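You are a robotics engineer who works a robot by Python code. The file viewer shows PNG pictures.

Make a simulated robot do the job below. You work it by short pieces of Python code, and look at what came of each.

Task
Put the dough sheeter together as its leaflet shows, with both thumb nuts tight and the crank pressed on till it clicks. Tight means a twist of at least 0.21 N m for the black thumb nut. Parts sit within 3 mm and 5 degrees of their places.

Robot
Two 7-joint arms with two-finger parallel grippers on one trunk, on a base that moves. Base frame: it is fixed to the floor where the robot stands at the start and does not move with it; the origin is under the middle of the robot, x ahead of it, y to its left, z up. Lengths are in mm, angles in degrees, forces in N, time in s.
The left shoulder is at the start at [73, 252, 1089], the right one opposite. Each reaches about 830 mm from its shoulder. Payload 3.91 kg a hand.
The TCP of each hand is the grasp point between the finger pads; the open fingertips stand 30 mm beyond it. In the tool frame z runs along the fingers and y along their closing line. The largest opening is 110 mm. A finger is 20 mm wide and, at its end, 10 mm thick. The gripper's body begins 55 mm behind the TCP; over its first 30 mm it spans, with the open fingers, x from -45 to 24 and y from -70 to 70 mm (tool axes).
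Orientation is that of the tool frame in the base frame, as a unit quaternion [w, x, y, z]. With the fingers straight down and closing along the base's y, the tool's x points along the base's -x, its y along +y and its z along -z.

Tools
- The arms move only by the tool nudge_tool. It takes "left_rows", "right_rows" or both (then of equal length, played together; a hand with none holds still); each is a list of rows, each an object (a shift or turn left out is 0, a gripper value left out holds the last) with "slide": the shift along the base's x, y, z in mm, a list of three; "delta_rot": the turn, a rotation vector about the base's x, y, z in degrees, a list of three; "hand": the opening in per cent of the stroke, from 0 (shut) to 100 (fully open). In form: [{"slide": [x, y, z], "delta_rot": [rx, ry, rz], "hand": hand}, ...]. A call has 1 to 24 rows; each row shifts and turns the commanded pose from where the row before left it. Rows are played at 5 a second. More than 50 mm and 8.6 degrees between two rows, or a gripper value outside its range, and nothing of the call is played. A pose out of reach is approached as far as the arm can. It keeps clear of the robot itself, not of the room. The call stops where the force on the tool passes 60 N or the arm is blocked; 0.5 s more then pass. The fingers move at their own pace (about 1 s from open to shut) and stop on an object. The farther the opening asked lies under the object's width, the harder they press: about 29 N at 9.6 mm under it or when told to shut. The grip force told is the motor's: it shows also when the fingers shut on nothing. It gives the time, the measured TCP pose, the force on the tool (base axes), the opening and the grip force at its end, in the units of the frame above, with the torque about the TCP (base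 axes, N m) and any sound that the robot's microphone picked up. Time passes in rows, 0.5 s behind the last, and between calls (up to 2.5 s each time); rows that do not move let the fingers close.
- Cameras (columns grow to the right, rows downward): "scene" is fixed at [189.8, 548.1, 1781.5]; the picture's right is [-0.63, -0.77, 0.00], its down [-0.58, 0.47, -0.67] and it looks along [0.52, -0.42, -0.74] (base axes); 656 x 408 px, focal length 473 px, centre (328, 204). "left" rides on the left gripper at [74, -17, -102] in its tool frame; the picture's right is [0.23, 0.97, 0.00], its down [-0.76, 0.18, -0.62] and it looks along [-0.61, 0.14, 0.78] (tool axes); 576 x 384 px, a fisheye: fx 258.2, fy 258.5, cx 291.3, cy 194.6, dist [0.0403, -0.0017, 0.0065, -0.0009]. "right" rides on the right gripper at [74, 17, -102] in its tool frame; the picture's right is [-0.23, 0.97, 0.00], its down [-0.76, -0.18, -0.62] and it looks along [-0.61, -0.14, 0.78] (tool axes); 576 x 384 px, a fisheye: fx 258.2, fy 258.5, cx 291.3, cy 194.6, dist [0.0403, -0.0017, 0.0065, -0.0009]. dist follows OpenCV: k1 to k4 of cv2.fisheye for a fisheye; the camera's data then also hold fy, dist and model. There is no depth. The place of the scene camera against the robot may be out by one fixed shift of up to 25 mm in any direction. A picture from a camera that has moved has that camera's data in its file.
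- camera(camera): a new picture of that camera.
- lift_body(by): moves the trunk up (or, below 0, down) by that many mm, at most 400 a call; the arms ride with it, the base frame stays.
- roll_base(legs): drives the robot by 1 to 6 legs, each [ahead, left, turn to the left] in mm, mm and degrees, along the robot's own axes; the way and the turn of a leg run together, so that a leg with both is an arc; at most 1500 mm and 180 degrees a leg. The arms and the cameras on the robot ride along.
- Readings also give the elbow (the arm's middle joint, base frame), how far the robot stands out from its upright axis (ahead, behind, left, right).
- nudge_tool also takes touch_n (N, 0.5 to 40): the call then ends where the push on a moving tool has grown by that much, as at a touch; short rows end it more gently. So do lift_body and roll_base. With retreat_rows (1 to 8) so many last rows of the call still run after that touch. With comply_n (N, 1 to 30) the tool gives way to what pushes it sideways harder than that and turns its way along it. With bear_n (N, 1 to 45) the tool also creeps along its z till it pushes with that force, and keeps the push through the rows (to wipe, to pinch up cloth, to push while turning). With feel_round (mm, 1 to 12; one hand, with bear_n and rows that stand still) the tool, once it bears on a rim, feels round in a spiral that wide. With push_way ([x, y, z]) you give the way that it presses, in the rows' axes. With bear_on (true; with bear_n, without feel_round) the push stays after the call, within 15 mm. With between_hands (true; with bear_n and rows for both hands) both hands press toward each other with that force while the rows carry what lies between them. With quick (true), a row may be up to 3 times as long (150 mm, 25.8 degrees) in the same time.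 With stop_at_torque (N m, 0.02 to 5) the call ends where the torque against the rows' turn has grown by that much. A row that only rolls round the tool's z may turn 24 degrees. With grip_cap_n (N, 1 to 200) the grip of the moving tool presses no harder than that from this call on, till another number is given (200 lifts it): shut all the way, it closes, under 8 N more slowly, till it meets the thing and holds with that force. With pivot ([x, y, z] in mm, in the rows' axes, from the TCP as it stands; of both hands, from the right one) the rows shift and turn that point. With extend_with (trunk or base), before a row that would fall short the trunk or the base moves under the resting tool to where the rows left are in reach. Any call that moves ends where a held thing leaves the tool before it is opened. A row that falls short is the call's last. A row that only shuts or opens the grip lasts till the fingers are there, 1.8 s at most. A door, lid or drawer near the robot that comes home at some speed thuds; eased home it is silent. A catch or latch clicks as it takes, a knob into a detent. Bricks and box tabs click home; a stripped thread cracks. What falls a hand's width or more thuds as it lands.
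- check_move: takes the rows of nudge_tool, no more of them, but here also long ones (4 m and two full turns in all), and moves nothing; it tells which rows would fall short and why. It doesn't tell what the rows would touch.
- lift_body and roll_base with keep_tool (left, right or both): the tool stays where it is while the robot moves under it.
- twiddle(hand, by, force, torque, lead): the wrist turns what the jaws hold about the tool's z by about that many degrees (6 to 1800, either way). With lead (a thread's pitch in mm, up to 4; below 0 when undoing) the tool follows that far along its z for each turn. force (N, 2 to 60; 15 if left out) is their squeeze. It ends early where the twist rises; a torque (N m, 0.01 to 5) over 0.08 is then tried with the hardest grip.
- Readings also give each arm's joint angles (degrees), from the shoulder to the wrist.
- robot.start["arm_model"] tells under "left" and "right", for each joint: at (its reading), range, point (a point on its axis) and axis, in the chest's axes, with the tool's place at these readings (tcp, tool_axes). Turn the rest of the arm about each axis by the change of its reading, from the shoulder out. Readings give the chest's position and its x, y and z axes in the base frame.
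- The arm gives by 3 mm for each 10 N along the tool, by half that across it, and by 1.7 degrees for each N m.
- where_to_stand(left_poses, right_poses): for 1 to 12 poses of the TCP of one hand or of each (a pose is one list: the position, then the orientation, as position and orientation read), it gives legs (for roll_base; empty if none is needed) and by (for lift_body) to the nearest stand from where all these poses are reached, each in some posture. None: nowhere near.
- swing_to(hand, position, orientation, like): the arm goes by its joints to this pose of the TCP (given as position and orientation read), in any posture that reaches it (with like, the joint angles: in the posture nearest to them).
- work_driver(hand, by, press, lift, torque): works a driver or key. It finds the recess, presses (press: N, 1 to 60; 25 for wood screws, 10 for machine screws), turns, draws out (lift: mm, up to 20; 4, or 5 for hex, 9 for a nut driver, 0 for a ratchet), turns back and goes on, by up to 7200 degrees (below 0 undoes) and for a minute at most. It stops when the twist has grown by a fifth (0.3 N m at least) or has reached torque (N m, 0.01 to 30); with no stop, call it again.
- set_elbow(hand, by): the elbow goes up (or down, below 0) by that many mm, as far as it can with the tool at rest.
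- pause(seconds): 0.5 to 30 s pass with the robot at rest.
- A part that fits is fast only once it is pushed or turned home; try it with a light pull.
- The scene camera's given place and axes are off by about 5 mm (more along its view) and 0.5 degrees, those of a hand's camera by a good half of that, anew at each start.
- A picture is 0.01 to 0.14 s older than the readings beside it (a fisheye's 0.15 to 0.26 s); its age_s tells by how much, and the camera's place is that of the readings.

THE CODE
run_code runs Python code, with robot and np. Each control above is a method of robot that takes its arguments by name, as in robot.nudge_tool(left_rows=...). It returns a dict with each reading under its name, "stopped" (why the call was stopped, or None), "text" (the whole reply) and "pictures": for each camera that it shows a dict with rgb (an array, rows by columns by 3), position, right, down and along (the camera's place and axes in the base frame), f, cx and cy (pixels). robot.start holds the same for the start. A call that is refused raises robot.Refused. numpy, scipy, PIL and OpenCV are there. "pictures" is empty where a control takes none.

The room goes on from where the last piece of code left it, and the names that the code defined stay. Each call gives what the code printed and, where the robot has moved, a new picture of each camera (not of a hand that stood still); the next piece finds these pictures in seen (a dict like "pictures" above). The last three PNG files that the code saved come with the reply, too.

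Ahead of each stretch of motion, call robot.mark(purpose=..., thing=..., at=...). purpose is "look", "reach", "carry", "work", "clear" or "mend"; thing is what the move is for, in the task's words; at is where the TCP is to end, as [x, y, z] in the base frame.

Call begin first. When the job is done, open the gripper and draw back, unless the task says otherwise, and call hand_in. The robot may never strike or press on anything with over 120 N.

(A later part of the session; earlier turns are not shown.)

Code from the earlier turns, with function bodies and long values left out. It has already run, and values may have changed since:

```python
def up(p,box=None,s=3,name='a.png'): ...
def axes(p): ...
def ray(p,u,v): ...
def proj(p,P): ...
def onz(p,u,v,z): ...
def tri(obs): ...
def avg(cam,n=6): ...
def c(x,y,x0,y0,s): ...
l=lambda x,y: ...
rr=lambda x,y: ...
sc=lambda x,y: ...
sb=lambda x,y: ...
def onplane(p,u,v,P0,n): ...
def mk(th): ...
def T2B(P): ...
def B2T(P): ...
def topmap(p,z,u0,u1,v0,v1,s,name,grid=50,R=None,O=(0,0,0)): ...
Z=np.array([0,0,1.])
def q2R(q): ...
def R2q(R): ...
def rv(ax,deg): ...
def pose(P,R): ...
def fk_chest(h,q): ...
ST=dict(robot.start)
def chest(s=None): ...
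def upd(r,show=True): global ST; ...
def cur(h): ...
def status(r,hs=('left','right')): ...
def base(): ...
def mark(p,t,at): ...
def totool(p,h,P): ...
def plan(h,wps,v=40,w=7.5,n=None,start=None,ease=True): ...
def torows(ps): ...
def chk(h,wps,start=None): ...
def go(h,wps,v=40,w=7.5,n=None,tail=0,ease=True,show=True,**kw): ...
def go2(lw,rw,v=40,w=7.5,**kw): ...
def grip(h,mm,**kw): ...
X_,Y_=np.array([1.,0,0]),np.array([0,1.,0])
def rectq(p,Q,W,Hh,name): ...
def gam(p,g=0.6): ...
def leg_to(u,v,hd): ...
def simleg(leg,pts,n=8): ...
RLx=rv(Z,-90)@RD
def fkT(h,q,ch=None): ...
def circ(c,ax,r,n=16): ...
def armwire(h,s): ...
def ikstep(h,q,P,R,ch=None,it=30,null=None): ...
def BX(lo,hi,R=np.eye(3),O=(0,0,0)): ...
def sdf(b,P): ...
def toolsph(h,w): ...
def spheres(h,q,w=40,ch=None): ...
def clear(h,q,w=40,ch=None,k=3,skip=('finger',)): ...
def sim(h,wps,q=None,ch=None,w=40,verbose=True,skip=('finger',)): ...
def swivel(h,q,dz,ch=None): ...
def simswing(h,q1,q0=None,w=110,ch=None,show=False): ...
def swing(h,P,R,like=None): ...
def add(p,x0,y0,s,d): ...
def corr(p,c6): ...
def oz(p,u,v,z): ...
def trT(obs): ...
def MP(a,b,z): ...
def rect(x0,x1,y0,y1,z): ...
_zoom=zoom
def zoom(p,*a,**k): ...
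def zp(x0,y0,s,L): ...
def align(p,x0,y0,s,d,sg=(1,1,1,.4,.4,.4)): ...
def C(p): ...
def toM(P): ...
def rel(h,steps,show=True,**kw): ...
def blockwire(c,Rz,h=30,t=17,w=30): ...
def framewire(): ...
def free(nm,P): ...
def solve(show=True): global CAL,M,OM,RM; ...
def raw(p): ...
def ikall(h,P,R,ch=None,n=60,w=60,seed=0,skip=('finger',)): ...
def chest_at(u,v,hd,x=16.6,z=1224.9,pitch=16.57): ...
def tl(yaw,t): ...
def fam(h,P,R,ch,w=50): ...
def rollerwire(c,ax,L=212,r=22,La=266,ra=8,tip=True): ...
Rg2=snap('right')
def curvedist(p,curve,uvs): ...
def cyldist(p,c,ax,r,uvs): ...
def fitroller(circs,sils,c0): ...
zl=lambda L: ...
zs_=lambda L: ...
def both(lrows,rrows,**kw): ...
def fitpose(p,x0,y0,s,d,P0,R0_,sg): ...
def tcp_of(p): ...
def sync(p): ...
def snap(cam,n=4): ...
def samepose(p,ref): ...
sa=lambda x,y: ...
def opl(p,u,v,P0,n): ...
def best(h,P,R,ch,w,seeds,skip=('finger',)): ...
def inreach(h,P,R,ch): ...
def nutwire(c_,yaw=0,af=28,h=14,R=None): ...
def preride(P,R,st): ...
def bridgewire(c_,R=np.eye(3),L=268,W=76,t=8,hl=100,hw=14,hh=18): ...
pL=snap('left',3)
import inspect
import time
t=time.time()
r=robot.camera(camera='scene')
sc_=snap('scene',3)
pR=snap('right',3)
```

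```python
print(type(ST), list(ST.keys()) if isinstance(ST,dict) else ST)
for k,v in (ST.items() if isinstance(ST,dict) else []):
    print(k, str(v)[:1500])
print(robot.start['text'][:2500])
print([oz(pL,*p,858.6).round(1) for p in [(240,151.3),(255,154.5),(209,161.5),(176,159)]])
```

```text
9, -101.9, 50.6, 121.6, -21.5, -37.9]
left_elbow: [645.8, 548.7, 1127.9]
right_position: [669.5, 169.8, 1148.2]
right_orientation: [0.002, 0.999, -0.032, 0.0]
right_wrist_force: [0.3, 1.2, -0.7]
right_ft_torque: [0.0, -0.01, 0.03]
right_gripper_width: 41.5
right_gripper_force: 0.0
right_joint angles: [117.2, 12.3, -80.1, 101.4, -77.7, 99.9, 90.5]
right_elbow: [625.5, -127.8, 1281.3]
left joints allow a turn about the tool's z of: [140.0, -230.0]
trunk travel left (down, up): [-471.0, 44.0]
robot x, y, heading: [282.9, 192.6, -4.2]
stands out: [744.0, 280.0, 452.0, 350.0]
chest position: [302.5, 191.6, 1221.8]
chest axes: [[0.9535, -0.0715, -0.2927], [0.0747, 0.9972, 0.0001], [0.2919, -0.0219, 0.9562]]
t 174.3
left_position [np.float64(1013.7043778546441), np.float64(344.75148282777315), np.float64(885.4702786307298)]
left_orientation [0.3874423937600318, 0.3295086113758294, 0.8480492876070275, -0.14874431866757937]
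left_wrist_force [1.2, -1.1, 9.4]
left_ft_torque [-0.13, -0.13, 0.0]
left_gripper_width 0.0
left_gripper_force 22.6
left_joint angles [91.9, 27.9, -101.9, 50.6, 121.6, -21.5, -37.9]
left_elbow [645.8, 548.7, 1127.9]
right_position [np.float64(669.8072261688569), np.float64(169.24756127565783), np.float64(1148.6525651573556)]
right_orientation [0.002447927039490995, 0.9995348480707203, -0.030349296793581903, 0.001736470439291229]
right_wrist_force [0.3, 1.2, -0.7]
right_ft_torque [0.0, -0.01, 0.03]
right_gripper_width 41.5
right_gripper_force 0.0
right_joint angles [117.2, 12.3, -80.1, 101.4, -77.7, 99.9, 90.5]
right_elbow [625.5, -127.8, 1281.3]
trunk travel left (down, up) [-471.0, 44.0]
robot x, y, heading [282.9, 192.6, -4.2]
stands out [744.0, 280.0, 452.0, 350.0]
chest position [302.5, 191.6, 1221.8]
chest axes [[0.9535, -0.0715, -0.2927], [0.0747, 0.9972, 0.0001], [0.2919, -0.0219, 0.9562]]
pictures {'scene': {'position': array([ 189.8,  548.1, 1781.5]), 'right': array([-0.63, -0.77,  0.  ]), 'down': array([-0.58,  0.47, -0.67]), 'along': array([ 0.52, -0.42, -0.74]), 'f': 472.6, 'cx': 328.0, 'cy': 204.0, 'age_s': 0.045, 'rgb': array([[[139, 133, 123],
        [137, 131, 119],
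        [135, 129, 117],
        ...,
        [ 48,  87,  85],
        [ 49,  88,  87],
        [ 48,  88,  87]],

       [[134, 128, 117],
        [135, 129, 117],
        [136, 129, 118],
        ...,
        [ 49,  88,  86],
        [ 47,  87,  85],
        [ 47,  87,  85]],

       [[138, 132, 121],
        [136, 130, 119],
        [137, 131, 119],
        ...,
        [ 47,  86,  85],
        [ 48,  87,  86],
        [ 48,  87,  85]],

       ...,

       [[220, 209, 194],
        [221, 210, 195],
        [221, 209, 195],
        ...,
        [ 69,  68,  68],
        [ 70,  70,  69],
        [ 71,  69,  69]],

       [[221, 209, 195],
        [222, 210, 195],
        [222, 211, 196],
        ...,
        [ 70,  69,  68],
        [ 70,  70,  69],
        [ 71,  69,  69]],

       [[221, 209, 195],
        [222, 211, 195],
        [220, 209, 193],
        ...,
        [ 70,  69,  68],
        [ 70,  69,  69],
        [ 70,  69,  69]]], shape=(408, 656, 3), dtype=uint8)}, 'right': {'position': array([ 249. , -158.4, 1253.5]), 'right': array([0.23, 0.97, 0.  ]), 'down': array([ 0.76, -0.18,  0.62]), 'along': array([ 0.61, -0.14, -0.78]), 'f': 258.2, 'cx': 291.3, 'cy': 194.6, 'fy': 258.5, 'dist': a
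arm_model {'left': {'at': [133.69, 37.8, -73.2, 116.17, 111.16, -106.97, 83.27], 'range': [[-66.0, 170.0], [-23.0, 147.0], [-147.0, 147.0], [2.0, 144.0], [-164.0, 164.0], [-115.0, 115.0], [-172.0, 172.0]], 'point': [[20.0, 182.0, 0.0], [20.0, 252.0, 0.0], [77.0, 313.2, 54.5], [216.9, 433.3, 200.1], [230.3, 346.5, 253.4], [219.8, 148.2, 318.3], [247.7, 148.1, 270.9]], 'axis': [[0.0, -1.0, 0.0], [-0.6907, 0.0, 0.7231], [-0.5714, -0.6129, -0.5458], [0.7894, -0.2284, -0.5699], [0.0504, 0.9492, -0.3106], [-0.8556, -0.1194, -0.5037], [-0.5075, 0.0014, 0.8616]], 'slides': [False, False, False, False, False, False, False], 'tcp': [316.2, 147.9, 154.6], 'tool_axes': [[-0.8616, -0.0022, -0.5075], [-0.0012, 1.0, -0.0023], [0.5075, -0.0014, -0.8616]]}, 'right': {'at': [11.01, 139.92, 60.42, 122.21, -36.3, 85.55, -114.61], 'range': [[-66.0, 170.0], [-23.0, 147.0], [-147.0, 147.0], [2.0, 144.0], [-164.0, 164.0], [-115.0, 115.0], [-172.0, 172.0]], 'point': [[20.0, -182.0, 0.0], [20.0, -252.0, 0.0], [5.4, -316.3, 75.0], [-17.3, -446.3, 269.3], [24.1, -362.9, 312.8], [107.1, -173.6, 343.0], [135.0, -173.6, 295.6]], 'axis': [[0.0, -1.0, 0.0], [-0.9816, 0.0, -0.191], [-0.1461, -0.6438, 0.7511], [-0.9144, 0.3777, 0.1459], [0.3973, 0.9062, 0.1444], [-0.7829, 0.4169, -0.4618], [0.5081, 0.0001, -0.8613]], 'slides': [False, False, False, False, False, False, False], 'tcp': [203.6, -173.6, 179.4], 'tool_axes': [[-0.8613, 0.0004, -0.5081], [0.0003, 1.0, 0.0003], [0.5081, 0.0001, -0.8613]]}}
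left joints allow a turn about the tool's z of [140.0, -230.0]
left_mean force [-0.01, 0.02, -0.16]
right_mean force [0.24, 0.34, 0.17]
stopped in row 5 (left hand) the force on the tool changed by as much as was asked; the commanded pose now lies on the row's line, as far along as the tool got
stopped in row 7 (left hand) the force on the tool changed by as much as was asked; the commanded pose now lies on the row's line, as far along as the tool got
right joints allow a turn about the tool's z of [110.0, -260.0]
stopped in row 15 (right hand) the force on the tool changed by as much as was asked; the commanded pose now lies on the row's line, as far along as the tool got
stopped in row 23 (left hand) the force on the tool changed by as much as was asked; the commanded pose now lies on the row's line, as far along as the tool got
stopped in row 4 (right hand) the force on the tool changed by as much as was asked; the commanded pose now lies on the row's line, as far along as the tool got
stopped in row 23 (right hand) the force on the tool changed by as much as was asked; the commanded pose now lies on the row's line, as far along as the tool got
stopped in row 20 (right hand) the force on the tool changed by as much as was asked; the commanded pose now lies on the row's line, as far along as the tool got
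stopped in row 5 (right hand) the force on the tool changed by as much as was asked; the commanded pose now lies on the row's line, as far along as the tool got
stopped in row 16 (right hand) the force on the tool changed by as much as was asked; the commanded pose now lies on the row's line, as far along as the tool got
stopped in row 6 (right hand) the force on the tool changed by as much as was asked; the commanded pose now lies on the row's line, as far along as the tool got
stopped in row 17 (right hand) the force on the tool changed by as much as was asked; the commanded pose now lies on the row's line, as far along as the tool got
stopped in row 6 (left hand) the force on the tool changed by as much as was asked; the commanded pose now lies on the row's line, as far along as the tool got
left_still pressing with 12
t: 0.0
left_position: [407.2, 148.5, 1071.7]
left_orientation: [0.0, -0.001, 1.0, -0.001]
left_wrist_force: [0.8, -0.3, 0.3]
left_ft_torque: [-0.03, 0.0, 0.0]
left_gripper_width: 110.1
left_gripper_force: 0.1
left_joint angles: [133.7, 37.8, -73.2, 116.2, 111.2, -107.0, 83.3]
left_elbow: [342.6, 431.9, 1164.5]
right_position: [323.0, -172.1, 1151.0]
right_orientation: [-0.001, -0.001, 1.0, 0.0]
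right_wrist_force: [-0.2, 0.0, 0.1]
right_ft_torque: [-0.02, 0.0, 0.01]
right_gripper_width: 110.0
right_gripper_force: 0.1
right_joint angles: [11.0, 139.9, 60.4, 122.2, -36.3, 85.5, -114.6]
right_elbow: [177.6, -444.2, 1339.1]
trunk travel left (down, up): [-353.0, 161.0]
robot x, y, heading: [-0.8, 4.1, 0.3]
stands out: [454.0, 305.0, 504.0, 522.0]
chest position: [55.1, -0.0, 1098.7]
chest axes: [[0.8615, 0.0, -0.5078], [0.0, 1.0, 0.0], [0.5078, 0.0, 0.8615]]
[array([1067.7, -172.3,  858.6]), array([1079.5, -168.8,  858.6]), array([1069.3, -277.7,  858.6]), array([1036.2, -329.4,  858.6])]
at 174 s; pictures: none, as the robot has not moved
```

```python
import cv2
from PIL import Image
pics=[(k,v) for k,v in list(globals().items()) if isinstance(v,dict) and 'rgb' in v]
print([k for k,v in pics])
tiles=[]
for k,v in pics:
    im=cv2.resize(np.ascontiguousarray(np.asarray(v['rgb']).astype(np.uint8)),(240,160))
    cv2.putText(im,k,(3,14),0,0.5,(255,255,0),1)
    tiles.append(im)
while len(tiles)%7: tiles.append(np.zeros_like(tiles[0]))
rows=[np.hstack(tiles[i:i+7]) for i in range(0,len(tiles),7)]
n=len(rows); h=(n+1)//2
Image.fromarray(np.vstack(rows[:h])).save('a.png'); Image.fromarray(np.vstack(rows[h:])).save('b.png')
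```

```text
['sc0', 'L0', 'p', 'L1', 'R1', 'sc1', 'L2', 'sc2', 'R3', 'L3', 'sc3', 'L4', 'R4', 'sc4', 'L5', 'L6', 'sc6', 'R6', 'L7', 'R7', 'sc7', 'L8', 'R8', 'sc8', 'L9', 'R9', 'sc9', 'La', 'Lb', 'Rc', 'Lc', 'Rd', 'Re', 'Rf', 'Lg', 'scg', 'Rg2', 'Lh', 'sch', 'Li', 'Ri', 'sci', 'Rj', 'Lj', 'Rk', 'Rl_', 'Rm', 'Rn', 'Ln', 'Ro', 'Lo', 'Lp', 'scp', 'Rq_', 'Lq', 'Ls', 'Rs1', 'Rt1', 'Ru', 'Rl2', 'scn', 'Rv1', 'scq', 'Lb1', 'Lb2', 'pL', 'sc_', 'pR']
at 174 s; pictures: a.png, b.png
```

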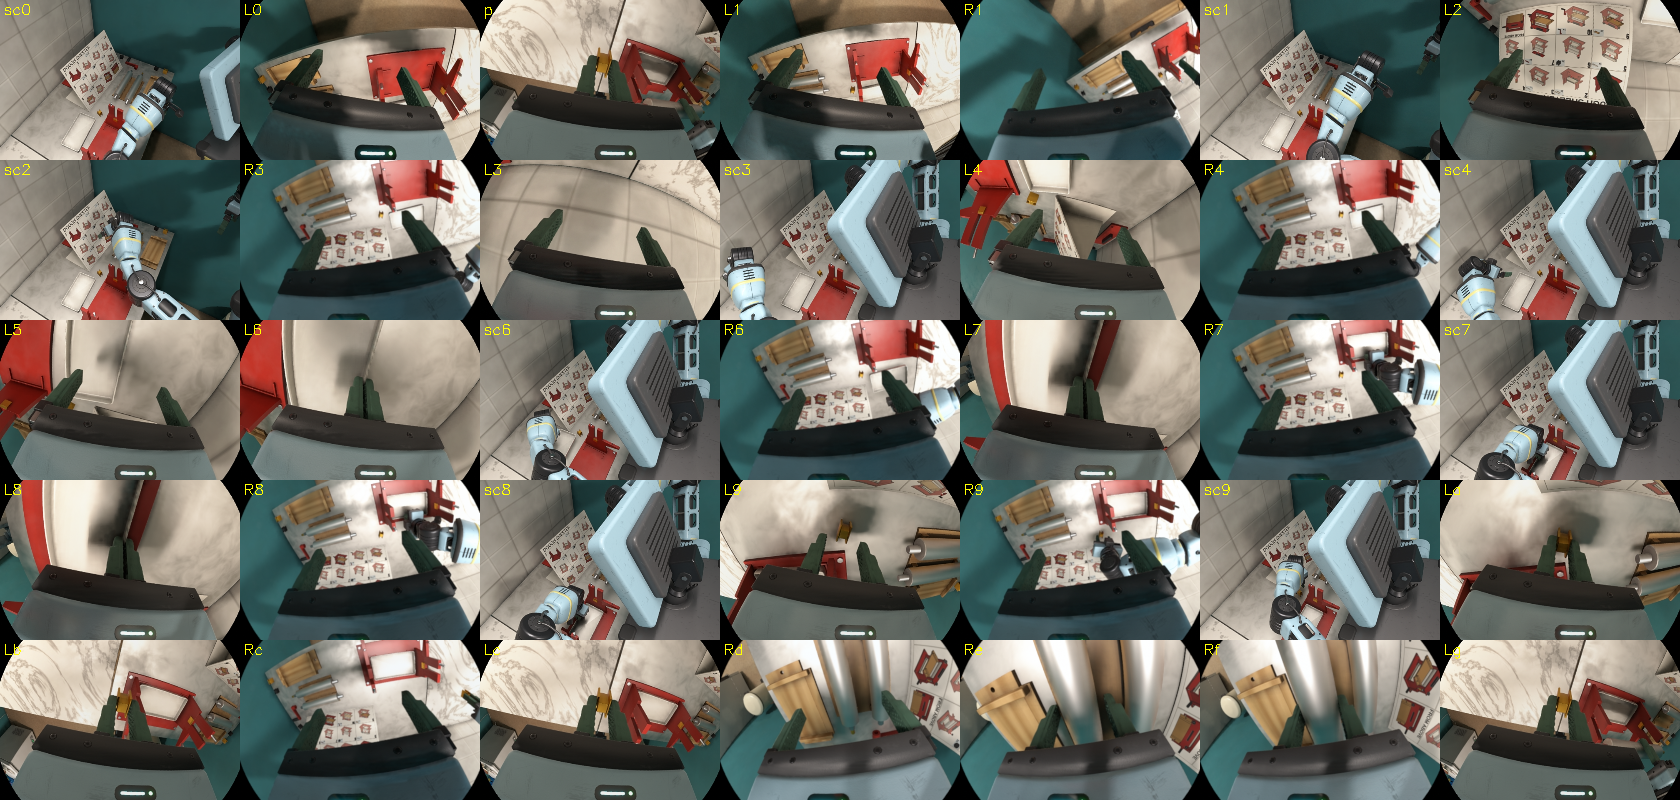

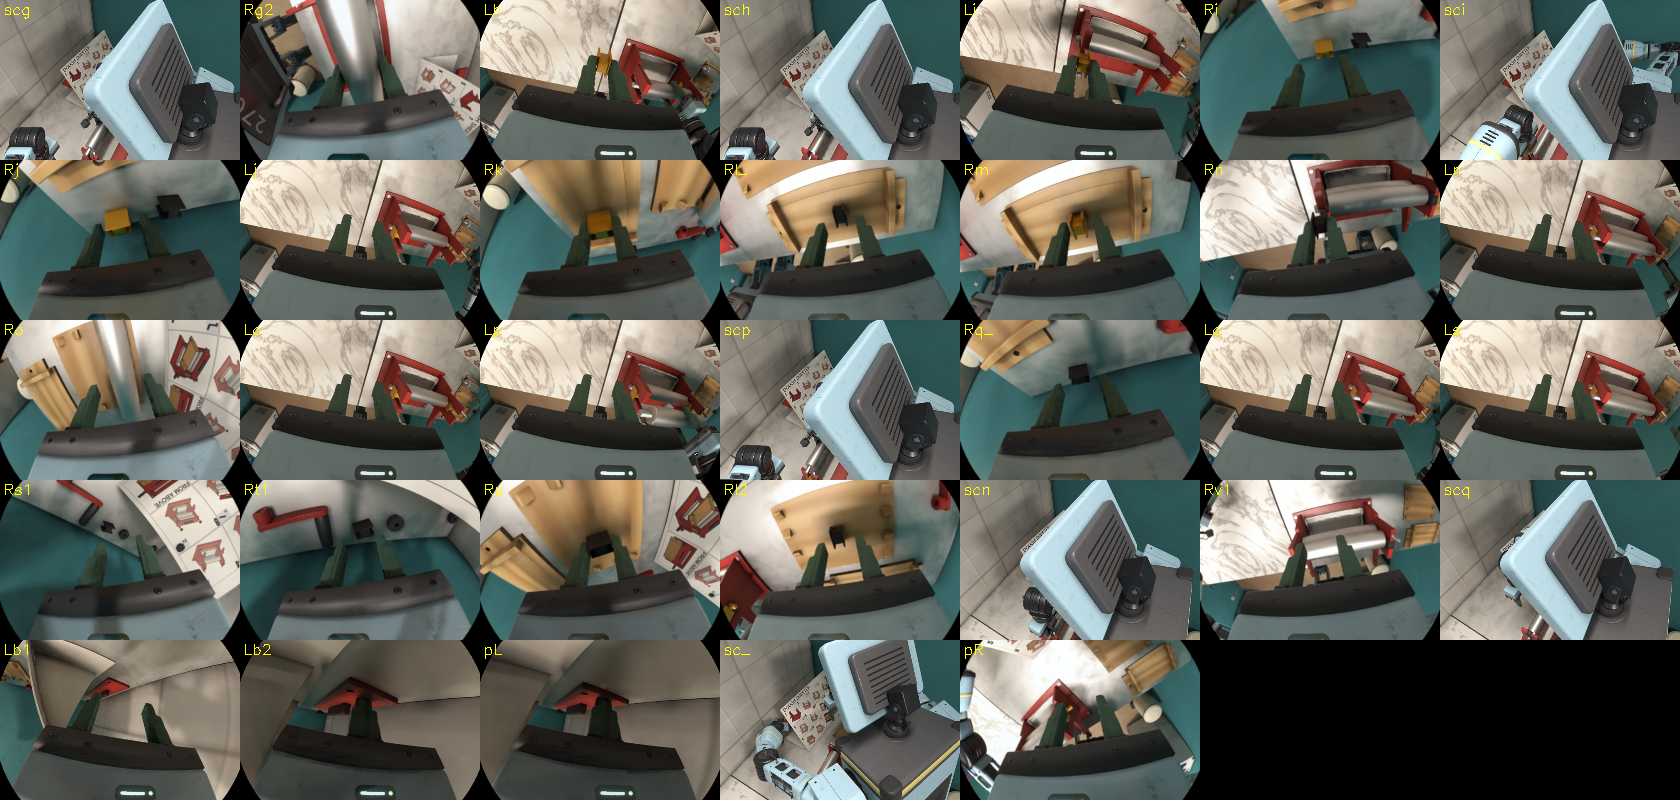

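```python
ch=chest_at(336.1,64.4,-27.6); print(ch)
def chestwire(ch,x0=-110,x1=110,y=150,z0=-300,z1=70):
    O,R=ch
    W=[]
    def line(a,b): return [O+R@(np.array(a)*(1-t)+np.array(b)*t) for t in np.linspace(0,1,20)]
    for z in (z0,z1):
        for a,b in (((x0,-y),(x1,-y)),((x1,-y),(x1,y)),((x1,y),(x0,y)),((x0,y),(x0,-y))): W.append(line((*a,z),(*b,z)))
    for a in ((x0,-y),(x1,-y),(x1,y),(x0,y)): W.append(line((*a,z0),(*a,z1)))
    return W
fw=framewire(); print(type(fw),len(fw),np.array(fw[0])[:2])
print(B2T(np.array(ST['chest position'])), B2T(Rg2['position']))
zoom(Rg2,(0,0,288,384),3,'a.png',g=0.55,step=20)
```

```text
(array([ 299.44,  191.37, 1224.9 ]), array([[ 0.96,  0.07,  0.28],
       [-0.07,  1.  , -0.02],
       [-0.29,  0.  ,  0.96]]))
<class 'list'> 17 [[ 617.21    9.85 1047.72]
 [ 586.93    9.64 1047.72]]
[ 353.71   55.7  1221.8 ] [ 640.1   194.26 1194.9 ]
at 174 s; pictures: a.png
```

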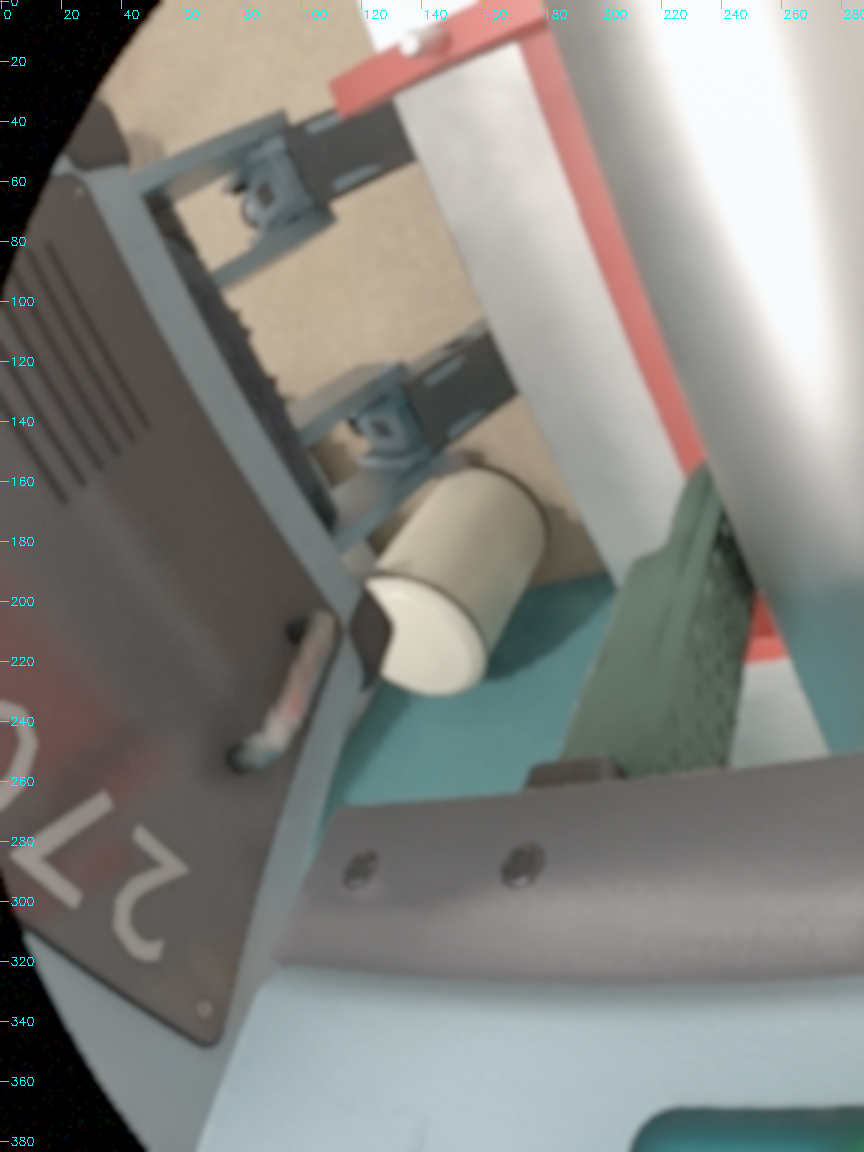

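```python
for z in (850,880,910,940,970,1000):
    print(z,oz(Rg2,38,46,z).round(0),oz(Rg2,129,214,z).round(0))
for z in (1260,1280,1300,1320,1340):
    print(z,oz(sc_,322,255,z).round(0),oz(sc_,468,372,z).round(0))
```

```text
850 [257. 307. 850.] [246. -51. 850.]
880 [291. 297. 880.] [280. -29. 880.]
910 [324. 287. 910.] [315.  -8. 910.]
940 [358. 277. 940.] [350.  13. 940.]
970 [392. 267. 970.] [385.  35. 970.]
1000 [ 426.  257. 1000.] [ 419.   56. 1000.]
1260 [ 565.   96. 1260.] [ 346.  161. 1260.]
1280 [ 558.  108. 1280.] [ 347.  171. 1280.]
1300 [ 551.  121. 1300.] [ 349.  182. 1300.]
1320 [ 545.  134. 1320.] [ 351.  192. 1320.]
1340 [ 538.  147. 1340.] [ 352.  202. 1340.]
at 174 s; pictures: none, as the robot has not moved
```

```python
HU=1074.5; HV=-172.0
def graspB(tilt,yaw,off=10,dv=20):
    R=rv(Z,yaw)@rv(X_,-tilt)@RLx
    low=R@np.array([10,0,30.]); return np.array([HU-off,HV-dv,860.5])-low,R
for st in [(335,20,-42),(335,0,-45),(330,20,-50),(335,-20,-40),(325,30,-55)]:
  ch=chest_at(*st)
  for tilt in (48,52):
    P,R=graspB(tilt,2)
    print(st,tilt)
    out=sim('left',[(P+[-8,110,25],rv(Z,6)@R),(P+[0,40,4],R),(P,R),(P+[0,150,10],R)],ch=ch,w=44)
print(out)
```

```text
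(335, 20, -42) 48
l [1056.0, -66.0, 913.0] q [86, 63, -92, 74, 130, -31, -59] err 0.2 el [843.0, 284.0, 1157.0] path (-57, 'fore', 'leaf') end [(21, 'body', 'back'), (51, 'body', 'gus0')]
l [1064.0, -136.0, 892.0] q [84, 49, -88, 56, 134, -39, -68] err 0.0 el [851.0, 205.0, 1129.0] path (9, 'body', 'back') end [(9, 'body', 'back'), (18, 'body', 'gus0')]
l [1064.0, -176.0, 888.0] q [85, 42, -89, 49, 133, -39, -68] err 0.2 el [850.0, 165.0, 1122.0] path (8, 'fore', 'leaf') end [(8, 'fore', 'leaf'), (9, 'body', 'back')]
l [1064.0, -26.0, 898.0] q [80, 64, -85, 67, 138, -41, -75] err 0.2 el [837.0, 293.0, 1144.0] path (9, 'body', 'back') end [(9, 'body', 'back'), (39, 'cam', 'table')]
(335, 20, -42) 52
l [1056.0, -65.0, 912.0] q [80, 64, -85, 74, 135, -30, -66] err 0.0 el [838.0, 291.0, 1144.0] path (-58, 'fore', 'leaf') end [(21, 'body', 'back'), (43, 'cam', 'table')]
l [1064.0, -135.0, 891.0] q [80, 49, -83, 56, 136, -38, -73] err 0.0 el [847.0, 212.0, 1117.0] path (9, 'body', 'back') end [(9, 'body', 'back'), (19, 'body', 'gus0')]
l [1064.0, -175.0, 887.0] q [82, 42, -83, 49, 136, -39, -73] err 0.2 el [846.0, 172.0, 1111.0] path (9, 'body', 'back') end [(9, 'body', 'back'), (15, 'body', 'gus0')]
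l [1064.0, -25.0, 897.0] q [74, 64, -79, 66, 142, -41, -81] err 0.2 el [832.0, 298.0, 1132.0] path (9, 'body', 'back') end [(9, 'body', 'back'), (28, 'cam', 'table')]
(335, 0, -45) 48
l [1056.0, -66.0, 913.0] q [84, 71, -92, 78, 133, -30, -62] err 0.2 el [843.0, 279.0, 1166.0] path (-59, 'fore', 'leaf') end [(21, 'body', 'back'), (51, 'body', 'gus0')]
l [1064.0, -136.0, 892.0] q [83, 57, -89, 63, 136, -36, -69] err 0.2 el [858.0, 207.0, 1138.0] path (9, 'body', 'back') end [(9, 'body', 'back'), (18, 'body', 'gus0')]
l [1064.0, -176.0, 888.0] q [84, 51, -90, 58, 135, -36, -68] err 0.1 el [860.0, 171.0, 1131.0] path (9, 'body', 'back') end [(9, 'body', 'back'), (10, 'fore', 'leaf')]
l [1064.0, -26.0, 898.0] q [77, 72, -85, 71, 142, -40, -79] err 0.2 el [838.0, 286.0, 1156.0] path (9, 'body', 'back') end [(9, 'body', 'back'), (39, 'cam', 'table')]
(335, 0, -45) 52
l [1056.0, -65.0, 912.0] q [77, 71, -84, 78, 139, -29, -70] err 0.2 el [838.0, 286.0, 1155.0] path (-61, 'fore', 'leaf') end [(21, 'body', 'back'), (43, 'cam', 'table')]
l [1064.0, -135.0, 891.0] q [78, 58, -83, 63, 139, -36, -75] err 0.2 el [853.0, 213.0, 1125.0] path (9, 'body', 'back') end [(9, 'body', 'back'), (19, 'body', 'gus0')]
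l [1064.0, -175.0, 887.0] q [80, 52, -84, 57, 138, -36, -73] err 0.1 el [856.0, 178.0, 1118.0] path (9, 'body', 'back') end [(9, 'body', 'back'), (15, 'body', 'gus0')]
l [1064.0, -25.0, 897.0] q [70, 71, -78, 70, 147, -40, -85] err 0.2 el [834.0, 291.0, 1145.0] path (9, 'body', 'back') end [(9, 'body', 'back'), (28, 'cam', 'table')]
(330, 20, -50) 48
l [1056.0, -66.0, 913.0] q [83, 76, -92, 80, 136, -28, -63] err 0.2 el [852.0, 281.0, 1174.0] path (-55, 'fore', 'leaf') end [(21, 'body', 'back'), (51, 'body', 'gus0')]
l [1064.0, -136.0, 892.0] q [82, 63, -90, 66, 138, -34, -69] err 0.2 el [867.0, 211.0, 1146.0] path (9, 'body', 'back') end [(9, 'body', 'back'), (18, 'body', 'gus0')]
l [1064.0, -176.0, 888.0] q [84, 57, -91, 60, 137, -34, -67] err 0.1 el [870.0, 175.0, 1138.0] path (9, 'body', 'back') end [(9, 'body', 'back'), (11, 'fore', 'leaf')]
l [1064.0, -26.0, 898.0] q [75, 77, -86, 73, 147, -37, -81] err 0.2 el [847.0, 289.0, 1166.0] path (9, 'body', 'back') end [(9, 'body', 'back'), (39, 'cam', 'table')]
(330, 20, -50) 52
l [1056.0, -65.0, 912.0] q [74, 77, -83, 80, 143, -27, -72] err 0.2 el [848.0, 288.0, 1165.0] path (-56, 'fore', 'leaf') end [(21, 'body', 'back'), (43, 'cam', 'table')]
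l [1064.0, -135.0, 891.0] q [76, 63, -83, 65, 142, -34, -75] err 0.2 el [863.0, 218.0, 1133.0] path (9, 'body', 'back') end [(9, 'body', 'back'), (19, 'body', 'gus0')]
l [1064.0, -175.0, 887.0] q [78, 57, -84, 60, 140, -33, -73] err 0.2 el [865.0, 183.0, 1125.0] path (9, 'body', 'back') end [(9, 'body', 'back'), (15, 'body', 'gus0')]
l [1064.0, -25.0, 897.0] q [67, 77, -78, 72, 153, -38, -87] err 0.0 el [844.0, 294.0, 1157.0] path (9, 'body', 'back') end [(9, 'body', 'back'), (28, 'cam', 'table')]
(335, -20, -40) 48
l [1056.0, -66.0, 913.0] q [85, 65, -90, 74, 132, -34, -63] err 0.2 el [829.0, 271.0, 1156.0] path (-59, 'fore', 'leaf') end [(21, 'body', 'back'), (51, 'body', 'gus0')]
l [1064.0, -136.0, 892.0] q [84, 51, -88, 58, 134, -40, -71] err 0.2 el [843.0, 196.0, 1130.0] path (9, 'body', 'back') end [(9, 'body', 'back'), (18, 'body', 'gus0')]
l [1064.0, -176.0, 888.0] q [85, 45, -88, 52, 134, -40, -70] err 0.1 el [845.0, 158.0, 1124.0] path (7, 'fore', 'leaf') end [(7, 'fore', 'leaf'), (9, 'body', 'back')]
l [1064.0, -26.0, 898.0] q [79, 65, -84, 66, 139, -44, -79] err 0.2 el [825.0, 276.0, 1144.0] path (9, 'body', 'back') end [(9, 'body', 'back'), (39, 'cam', 'table')]
(335, -20, -40) 52
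l [1056.0, -65.0, 912.0] q [79, 65, -83, 73, 137, -33, -70] err 0.0 el [824.0, 277.0, 1144.0] path (-60, 'fore', 'leaf') end [(21, 'body', 'back'), (43, 'cam', 'table')]
l [1064.0, -135.0, 891.0] q [79, 51, -82, 57, 137, -40, -76] err 0.2 el [839.0, 202.0, 1118.0] path (9, 'body', 'back') end [(9, 'body', 'back'), (19, 'body', 'gus0')]
l [1064.0, -175.0, 887.0] q [81, 45, -83, 52, 136, -40, -75] err 0.1 el [840.0, 165.0, 1112.0] path (9, 'body', 'back') end [(9, 'body', 'back'), (15, 'body', 'gus0')]
l [1064.0, -25.0, 897.0] q [73, 65, -78, 65, 143, -45, -84] err 0.2 el [820.0, 280.0, 1133.0] path (9, 'body', 'back') end [(9, 'body', 'back'), (28, 'cam', 'table')]
(325, 30, -55) 48
l [1056.0, -66.0, 913.0] q [82, 82, -93, 82, 141, -26, -67] err 0.2 el [857.0, 278.0, 1186.0] path (-51, 'fore', 'leaf') end [(21, 'body', 'back'), (51, 'body', 'gus0')]
l [1064.0, -136.0, 892.0] q [81, 69, -92, 69, 143, -32, -72] err 0.2 el [874.0, 210.0, 1156.0] path (9, 'body', 'back') end [(9, 'body', 'back'), (18, 'body', 'gus0')]
l [1064.0, -176.0, 888.0] q [83, 63, -93, 64, 141, -31, -69] err 0.1 el [877.0, 176.0, 1148.0] path (9, 'body', 'back') end [(9, 'body', 'back'), (12, 'fore', 'leaf')]
l [1064.0, -26.0, 898.0] q [73, 83, -88, 75, 154, -35, -86] err 0.2 el [854.0, 284.0, 1182.0] path (9, 'body', 'back') end [(9, 'body', 'back'), (39, 'cam', 'table')]
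(325, 30, -55) 52
l [1056.0, -65.0, 912.0] q [70, 83, -83, 82, 152, -25, -78] err 0.2 el [854.0, 283.0, 1180.0] path (-52, 'fore', 'leaf') end [(21, 'body', 'back'), (43, 'cam', 'table')]
l [1064.0, -135.0, 891.0] q [74, 70, -83, 68, 148, -32, -78] err 0.2 el [870.0, 217.0, 1144.0] path (9, 'body', 'back') end [(9, 'body', 'back'), (19, 'body', 'gus0')]
l [1064.0, -175.0, 887.0] q [77, 64, -85, 63, 145, -31, -75] err 0.2 el [873.0, 184.0, 1135.0] path (9, 'body', 'back') end [(9, 'body', 'back'), (15, 'body', 'gus0')]
l [1064.0, -25.0, 897.0] q [63, 83, -79, 74, 162, -36, -94] err 0.0 el [851.0, 287.0, 1175.0] path (9, 'body', 'back') end [(9, 'body', 'back'), (28, 'cam', 'table')]
[ 62.95  82.84 -78.51  74.11 162.15 -35.79 -93.8 ]
at 174 s; pictures: none, as the robot has not moved
```

```python
Pg,Rg=graspB(51,3,off=7,dv=20)
Pa=Pg+[-8,100,22]; Ra=rv(Z,7)@Rg
print(Pg,Pa)
sim('left',[(Pa,Ra)],w=44)
mark('reach','bridge',Pg)
P0,R0=cur('left')
r=go('left',[(P0+[-1,4,10],R0,10),(Pa,Ra,44)],v=12,w=4)
r=robot.roll_base(legs=[leg_to(335,25,-43)],keep_tool='left'); upd(r)
print(r['stopped'],base(),cur('left')[0],ST['left_joint angles'],B2T(np.array(ST['left_elbow'])),B2T(np.array(ST['right_elbow'])),ST['chest position'])
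```

```text
[1066.61 -175.    887.15] [1058.61  -75.    909.15]
l [1059.0, -75.0, 909.0] q [88, 30, -88, 47, 129, -37, -62] err 0.0 el [807.0, 261.0, 1119.0] path (20, 'body', 'back') end [(20, 'body', 'back'), (43, 'cam', 'table')]
t 175.9 stopped: None | left joints allow a turn about the tool's z of: [110.0, -250.0]
  l P [1060.3  -73.2  904. ] z [ 0.13 -0.75 -0.65] y [0.99 0.17 0.  ] F [-0.8 -0.8  0.3] T [-0.    0.04 -0.04] w 44.4 g 0.0 el [ 806.  255. 1120.] q [88, 29, -87, 46, 128, -39, -63]
t 178.7 stopped: None | 
  l P [1060.4  -74.6  901.9] z [ 0.13 -0.75 -0.65] y [0.99 0.17 0.  ] F [-0.2  0.1 -0.2] T [0. 0. 0.] w 44.4 g 0.1 el [ 848.  280. 1145.] q [82, 64, -88, 74, 129, -28, -58]
  r P [ 623.3 -234.4 1147.9] z [-0. -0. -1.] y [-0.68 -0.74  0.  ] F [-0.2  0.5 -0.5] T [0.   0.   0.02] w 41.5 g 0.0 el [ 401. -436. 1279.] q [117, 12, -80, 101, -78, 100, 90]
None (array([336.07,  21.72]), -43.2) [1060.4   -74.57  901.9 ] [82.1, 63.7, -87.8, 74.4, 129.1, -28.1, -58.2] [ 847.98  279.84 1144.8 ] [ 401.21 -436.33 1279.4 ] [317.6, 149.3, 1222.3]
at 179 s; pictures: scene, right, left
```

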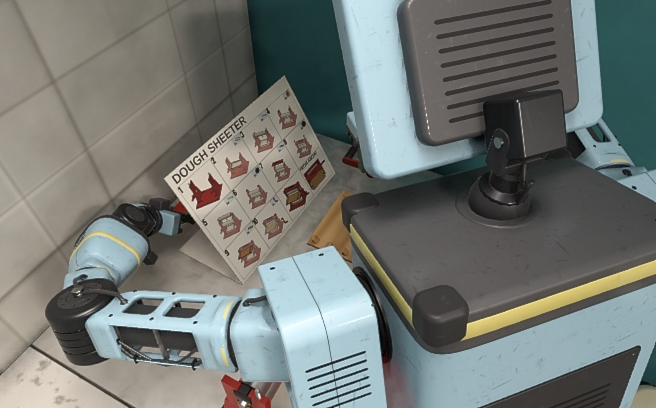

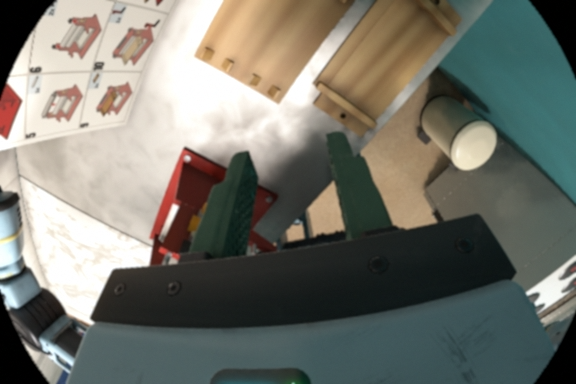

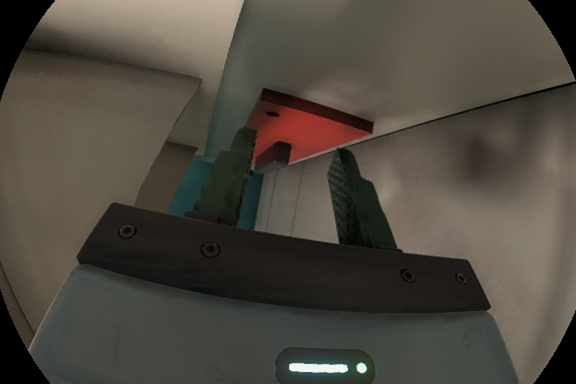

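```python
pL2=snap('left',4)
zoom(pL2,(220,70,400,190),6,'a.png',g=0.6)
print(cur('left'))
pR2=snap('right',4); sc2_=snap('scene',3)
zoom(sc2_,(150,60,370,300),5,'b.png',step=20)
```

```text
(array([1059.74,  -73.83,  903.65]), array([[-0.11,  0.99,  0.13],
       [ 0.64,  0.17, -0.75],
       [-0.76,  0.  , -0.64]]))
at 179 s; pictures: a.png, b.png
```

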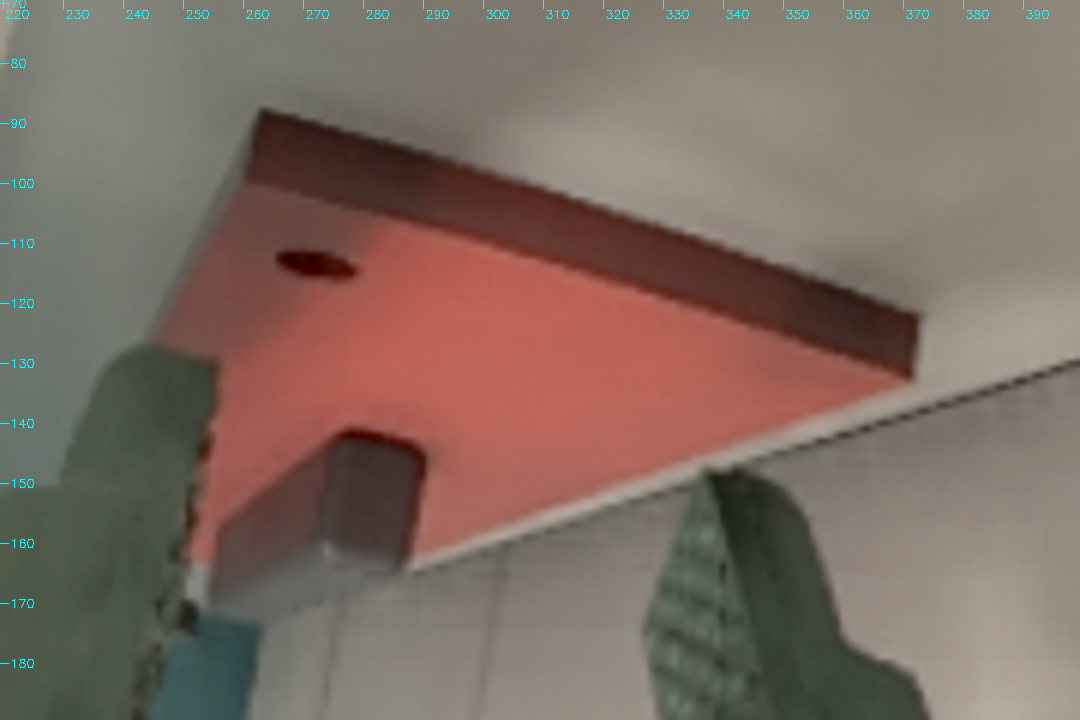

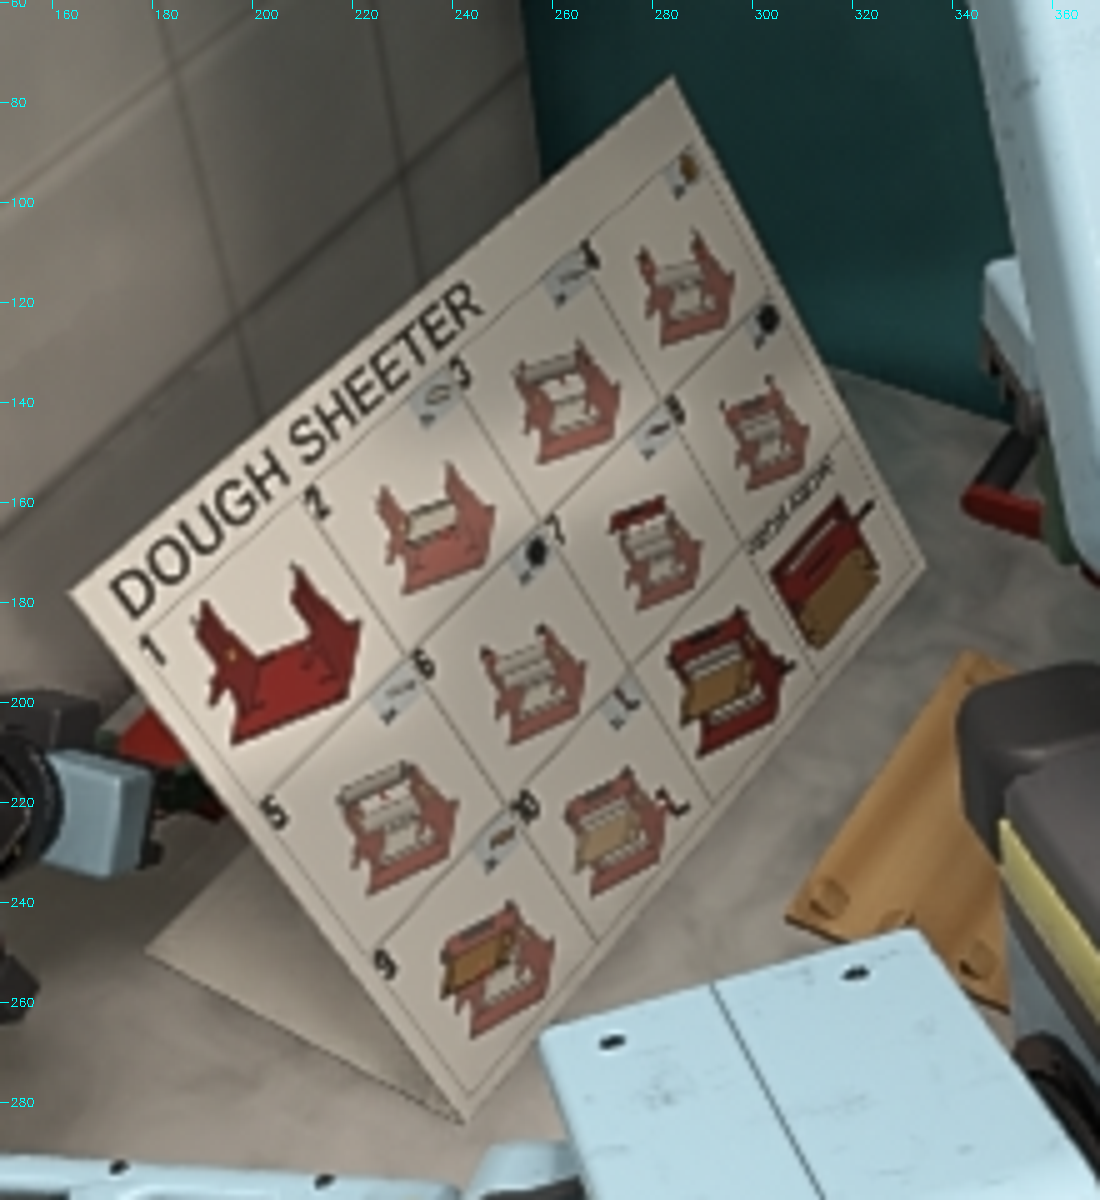

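```python
def Z2(x,y,x0=220,y0=70,s=6): return zp(x0,y0,s,[(x,y)])[0]
print(Z2(0,0))
for nm,(x,y),z in [('c0b',(260,108),850.6),('c0t',(245,181),858.6),('c1b',(921,315),850.6),('c1t',(914,381),858.6),('hole',(316,264),858.6),('h0',(337,428),858.6),('h1',(428,447),858.6),('hfar',(218,527),858.6),('edge',(420,567),858.6),('edge2',(700,463),858.6),('wall',(1070,362),850.6),('wall',(740,465),850.6)]:
    print(nm,oz(pL2,*Z2(x,y),z).round(1),oz(pL2,*Z2(x,y),z-2).round(1))
print('gusset foot',oz(pL2,202,79,853))
print(trT([(pL2,*Z2(260,108)),(pL,247.4,99.6)]),trT([(pL2,*Z2(921,315)),(pL,357,143)]))
```

```text
(219.5, 69.5)
c0b [1037.7  -91.3  850.6] [1038.2  -95.6  848.6]
c0t [1037.8  -90.5  858.6] [1038.4  -95.4  856.6]
c1b [1111.4  -89.7  850.6] [1114.3  -94.   848.6]
c1t [1110.9  -88.9  858.6] [1114.2  -93.8  856.6]
hole [1049.1 -107.8  858.6] [1050.1 -113.4  856.6]
h0 [1069.3 -175.3  858.6] [1071.1 -183.3  856.6]
h1 [1083.1 -173.1  858.6] [1085.4 -181.1  856.6]
hfar [1071.7 -287.6  858.6] [1073.5 -299.8  856.6]
edge [1116.6 -280.7  858.6] [1120.1 -292.5  856.6]
edge2 [1113.2 -142.6  858.6] [1116.6 -149.5  856.6]
wall [1130.6  -86.9  850.6] [1134.1  -91.1  848.6]
wall [1131.  -164.9  850.6] [1134.5 -171.6  848.6]
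gusset foot [1003.08  -94.45  853.  ]
(array([1038.1,  -94.3,  848.8]), [0.4, 0.4]) (array([1113.9,  -93.3,  848.6]), [0.3, 0.3])
at 179 s; pictures: none, as the robot has not moved
```

```python
HU=1078.2; HV=-180.5
Pg,Rg=graspB(51,3.5,off=10,dv=18); Pg[2]-=1.4
wps=[(Pg+[-3,45,4],rv(Z,1)@Rg),(Pg,Rg)]
sim('left',wps,w=44)
mark('reach','bridge',Pg)
r=go('left',wps,v=6,w=2,touch_n=6)
```

```text
l [1064.0, -137.0, 890.0] q [81, 52, -84, 61, 132, -34, -66] err 0.0 el [855.0, 220.0, 1120.0] path (10, 'body', 'back') end [(10, 'body', 'back'), (14, 'body', 'gus0')]
l [1067.0, -182.0, 886.0] q [82, 44, -84, 52, 132, -36, -68] err 0.0 el [854.0, 172.0, 1111.0] path (7, 'body', 'back') end [(7, 'body', 'back'), (14, 'fore', 'leaf')]
t 183.8 stopped: None | left joints allow a turn about the tool's z of: [110.0, -250.0]
  l P [1067.3 -181.2  886.9] z [ 0.05 -0.77 -0.63] y [1.   0.06 0.  ] F [-0.1 -0.8  0.1] T [ 0.02  0.02 -0.01] w 44.4 g 0.1 el [ 852.  170. 1108.] q [81, 43, -81, 51, 130, -38, -67]
at 184 s; pictures: scene, left
```

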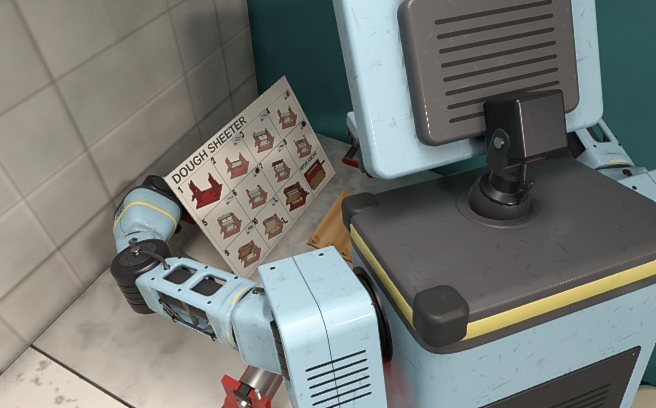

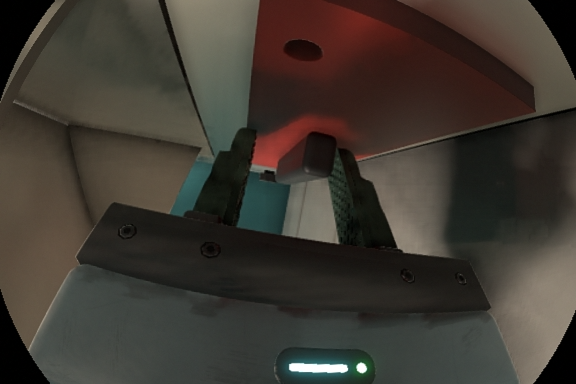

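```python
pL3=snap('left',4)
zoom(pL3,(220,20,400,200),6,'a.png',g=0.55)
print(cur('left')[0])
```

```text
[1066.81 -181.94  886.68]
at 184 s; pictures: a.png
```

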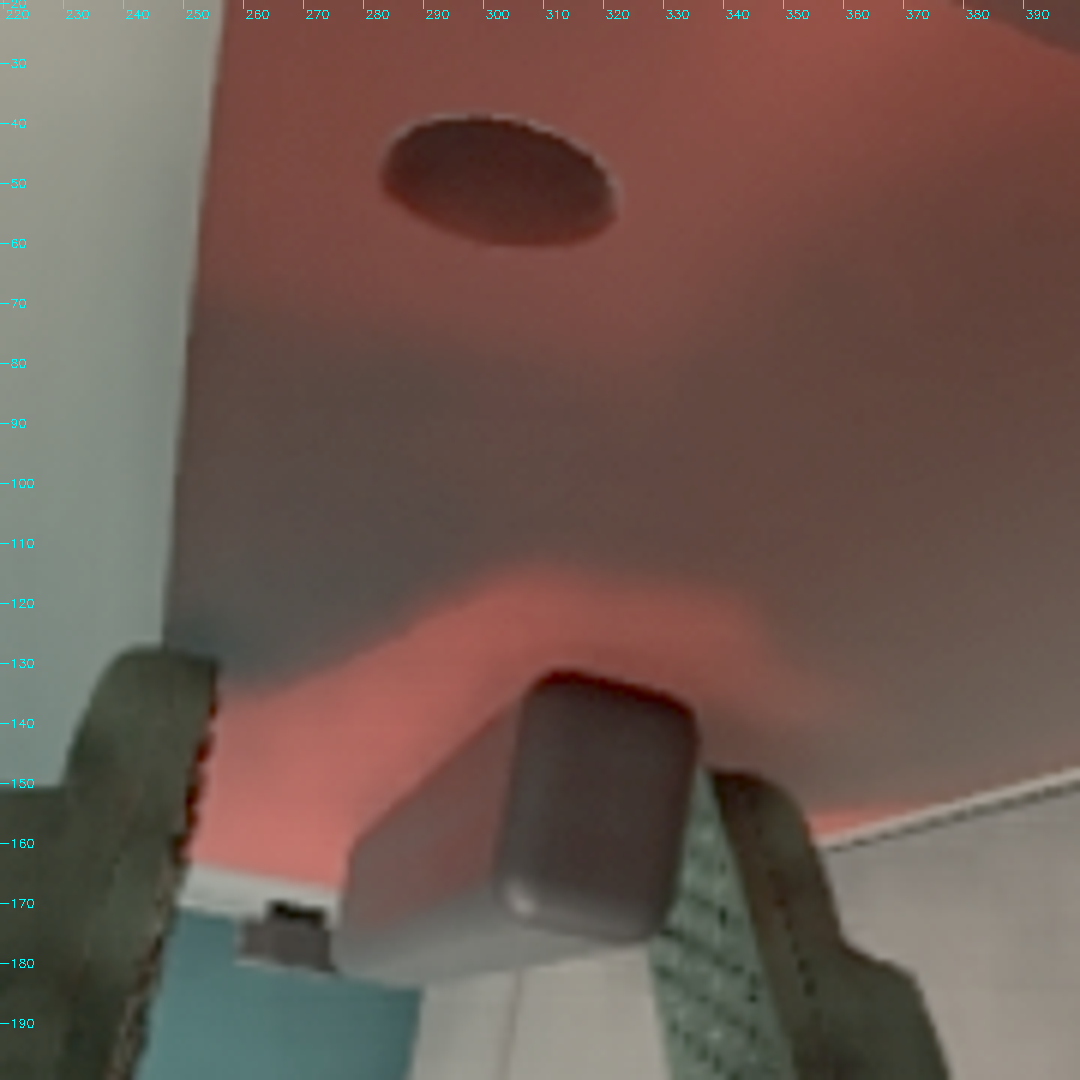

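```python
Z3=lambda x,y: zp(220,20,6,[(x,y)])[0]
print('hole',trT([(pL2,*Z2(316,264)),(pL3,*Z3(499,188))]))
print('h0',trT([(pL2,*Z2(337,428)),(pL3,*Z3(532,668))]),'h1',trT([(pL2,*Z2(428,447)),(pL3,*Z3(700,712))]))
print('htop',trT([(pL2,*Z2(328,551)),(pL3,*Z3(520,900)),(pL,237.5,174)]))
print('c1t',trT([(pL2,*Z2(914,381)),(pL3,535,112)]))
for z in (856,857,858,859):
    print(z,[oz(pL3,*Z3(*p),z).round(1)[:2] for p in [(382,172),(617,205),(490,115),(510,247),(615,683)]])
P,R=cur('left'); print(P+R@[10,0,30])
# nut N1
print('N1',trT([(pL3,*Z3(298,903)),(pL,190.5,165.2)]), oz(pL3,*Z3(298,903),849))
```

```text
hole (array([1050.8, -119.1,  854.6]), [0.4, 0.4])
h0 (array([1074.6, -201.8,  852. ]), [0.5, 0.5]) h1 (array([1091.2, -200.8,  852. ]), [0.4, 0.4])
htop (array([1072.7, -182.1,  876.3]), [0.5, 1.1, 0.7])
c1t (array([1115.8,  -95.9,  856.3]), [0.6, 0.6])
856 [array([1045.2, -118.4]), array([1055.1, -115.9]), array([1048.5, -112.1]), array([1051.8, -121.8]), array([1078.2, -186.5])]
857 [array([1045.1, -116.8]), array([1054.8, -114.4]), array([1048.4, -110.7]), array([1051.6, -120.1]), array([1077.3, -183.2])]
858 [array([1045. , -115.3]), array([1054.4, -112.9]), array([1048.2, -109.3]), array([1051.3, -118.5]), array([1076.4, -179.8])]
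859 [array([1044.9, -113.7]), array([1054.1, -111.4]), array([1048. , -107.9]), array([1051.1, -116.9]), array([1075.4, -176.5])]
[1067.73 -198.87  859.99]
N1 (array([1085. , -500.8,  846.3]), [0.9, 0.9]) [1083.29 -483.71  849.  ]
at 184 s; pictures: none, as the robot has not moved
```

```python
mark('reach','bridge',cur('left')[0]+[0,-5,-1])
r=rel('left',[(0,-2.5,-0.6),(0,-2.5,-0.6)],touch_n=5)
r=grip('left',0)
pL4=snap('left',4)
zoom(pL4,(0,0,576,384),2,'a.png',g=0.6,step=50)
```

```text
t 184.5 stopped: None | left joints allow a turn about the tool's z of: [110.0, -250.0]
  l P [1067.9 -186.1  885. ] z [ 0.05 -0.77 -0.63] y [1.   0.06 0.  ] F [-0.  -0.5 -0.1] T [-0.04  0.05 -0.01] w 44.4 g 0.7 el [ 852.  165. 1109.] q [82, 42, -81, 50, 130, -38, -67]
t 185.3 stopped: None | left joints allow a turn about the tool's z of: [110.0, -250.0]
  l P [1068.3 -185.8  885.3] z [ 0.05 -0.77 -0.63] y [1.   0.06 0.  ] F [1.8 1.5 1.2] T [-0.   -0.01  0.01] w 15.7 g 28.9 el [ 852.  166. 1108.] q [82, 42, -81, 50, 130, -38, -67]
at 185 s; pictures: scene, left, a.png
```

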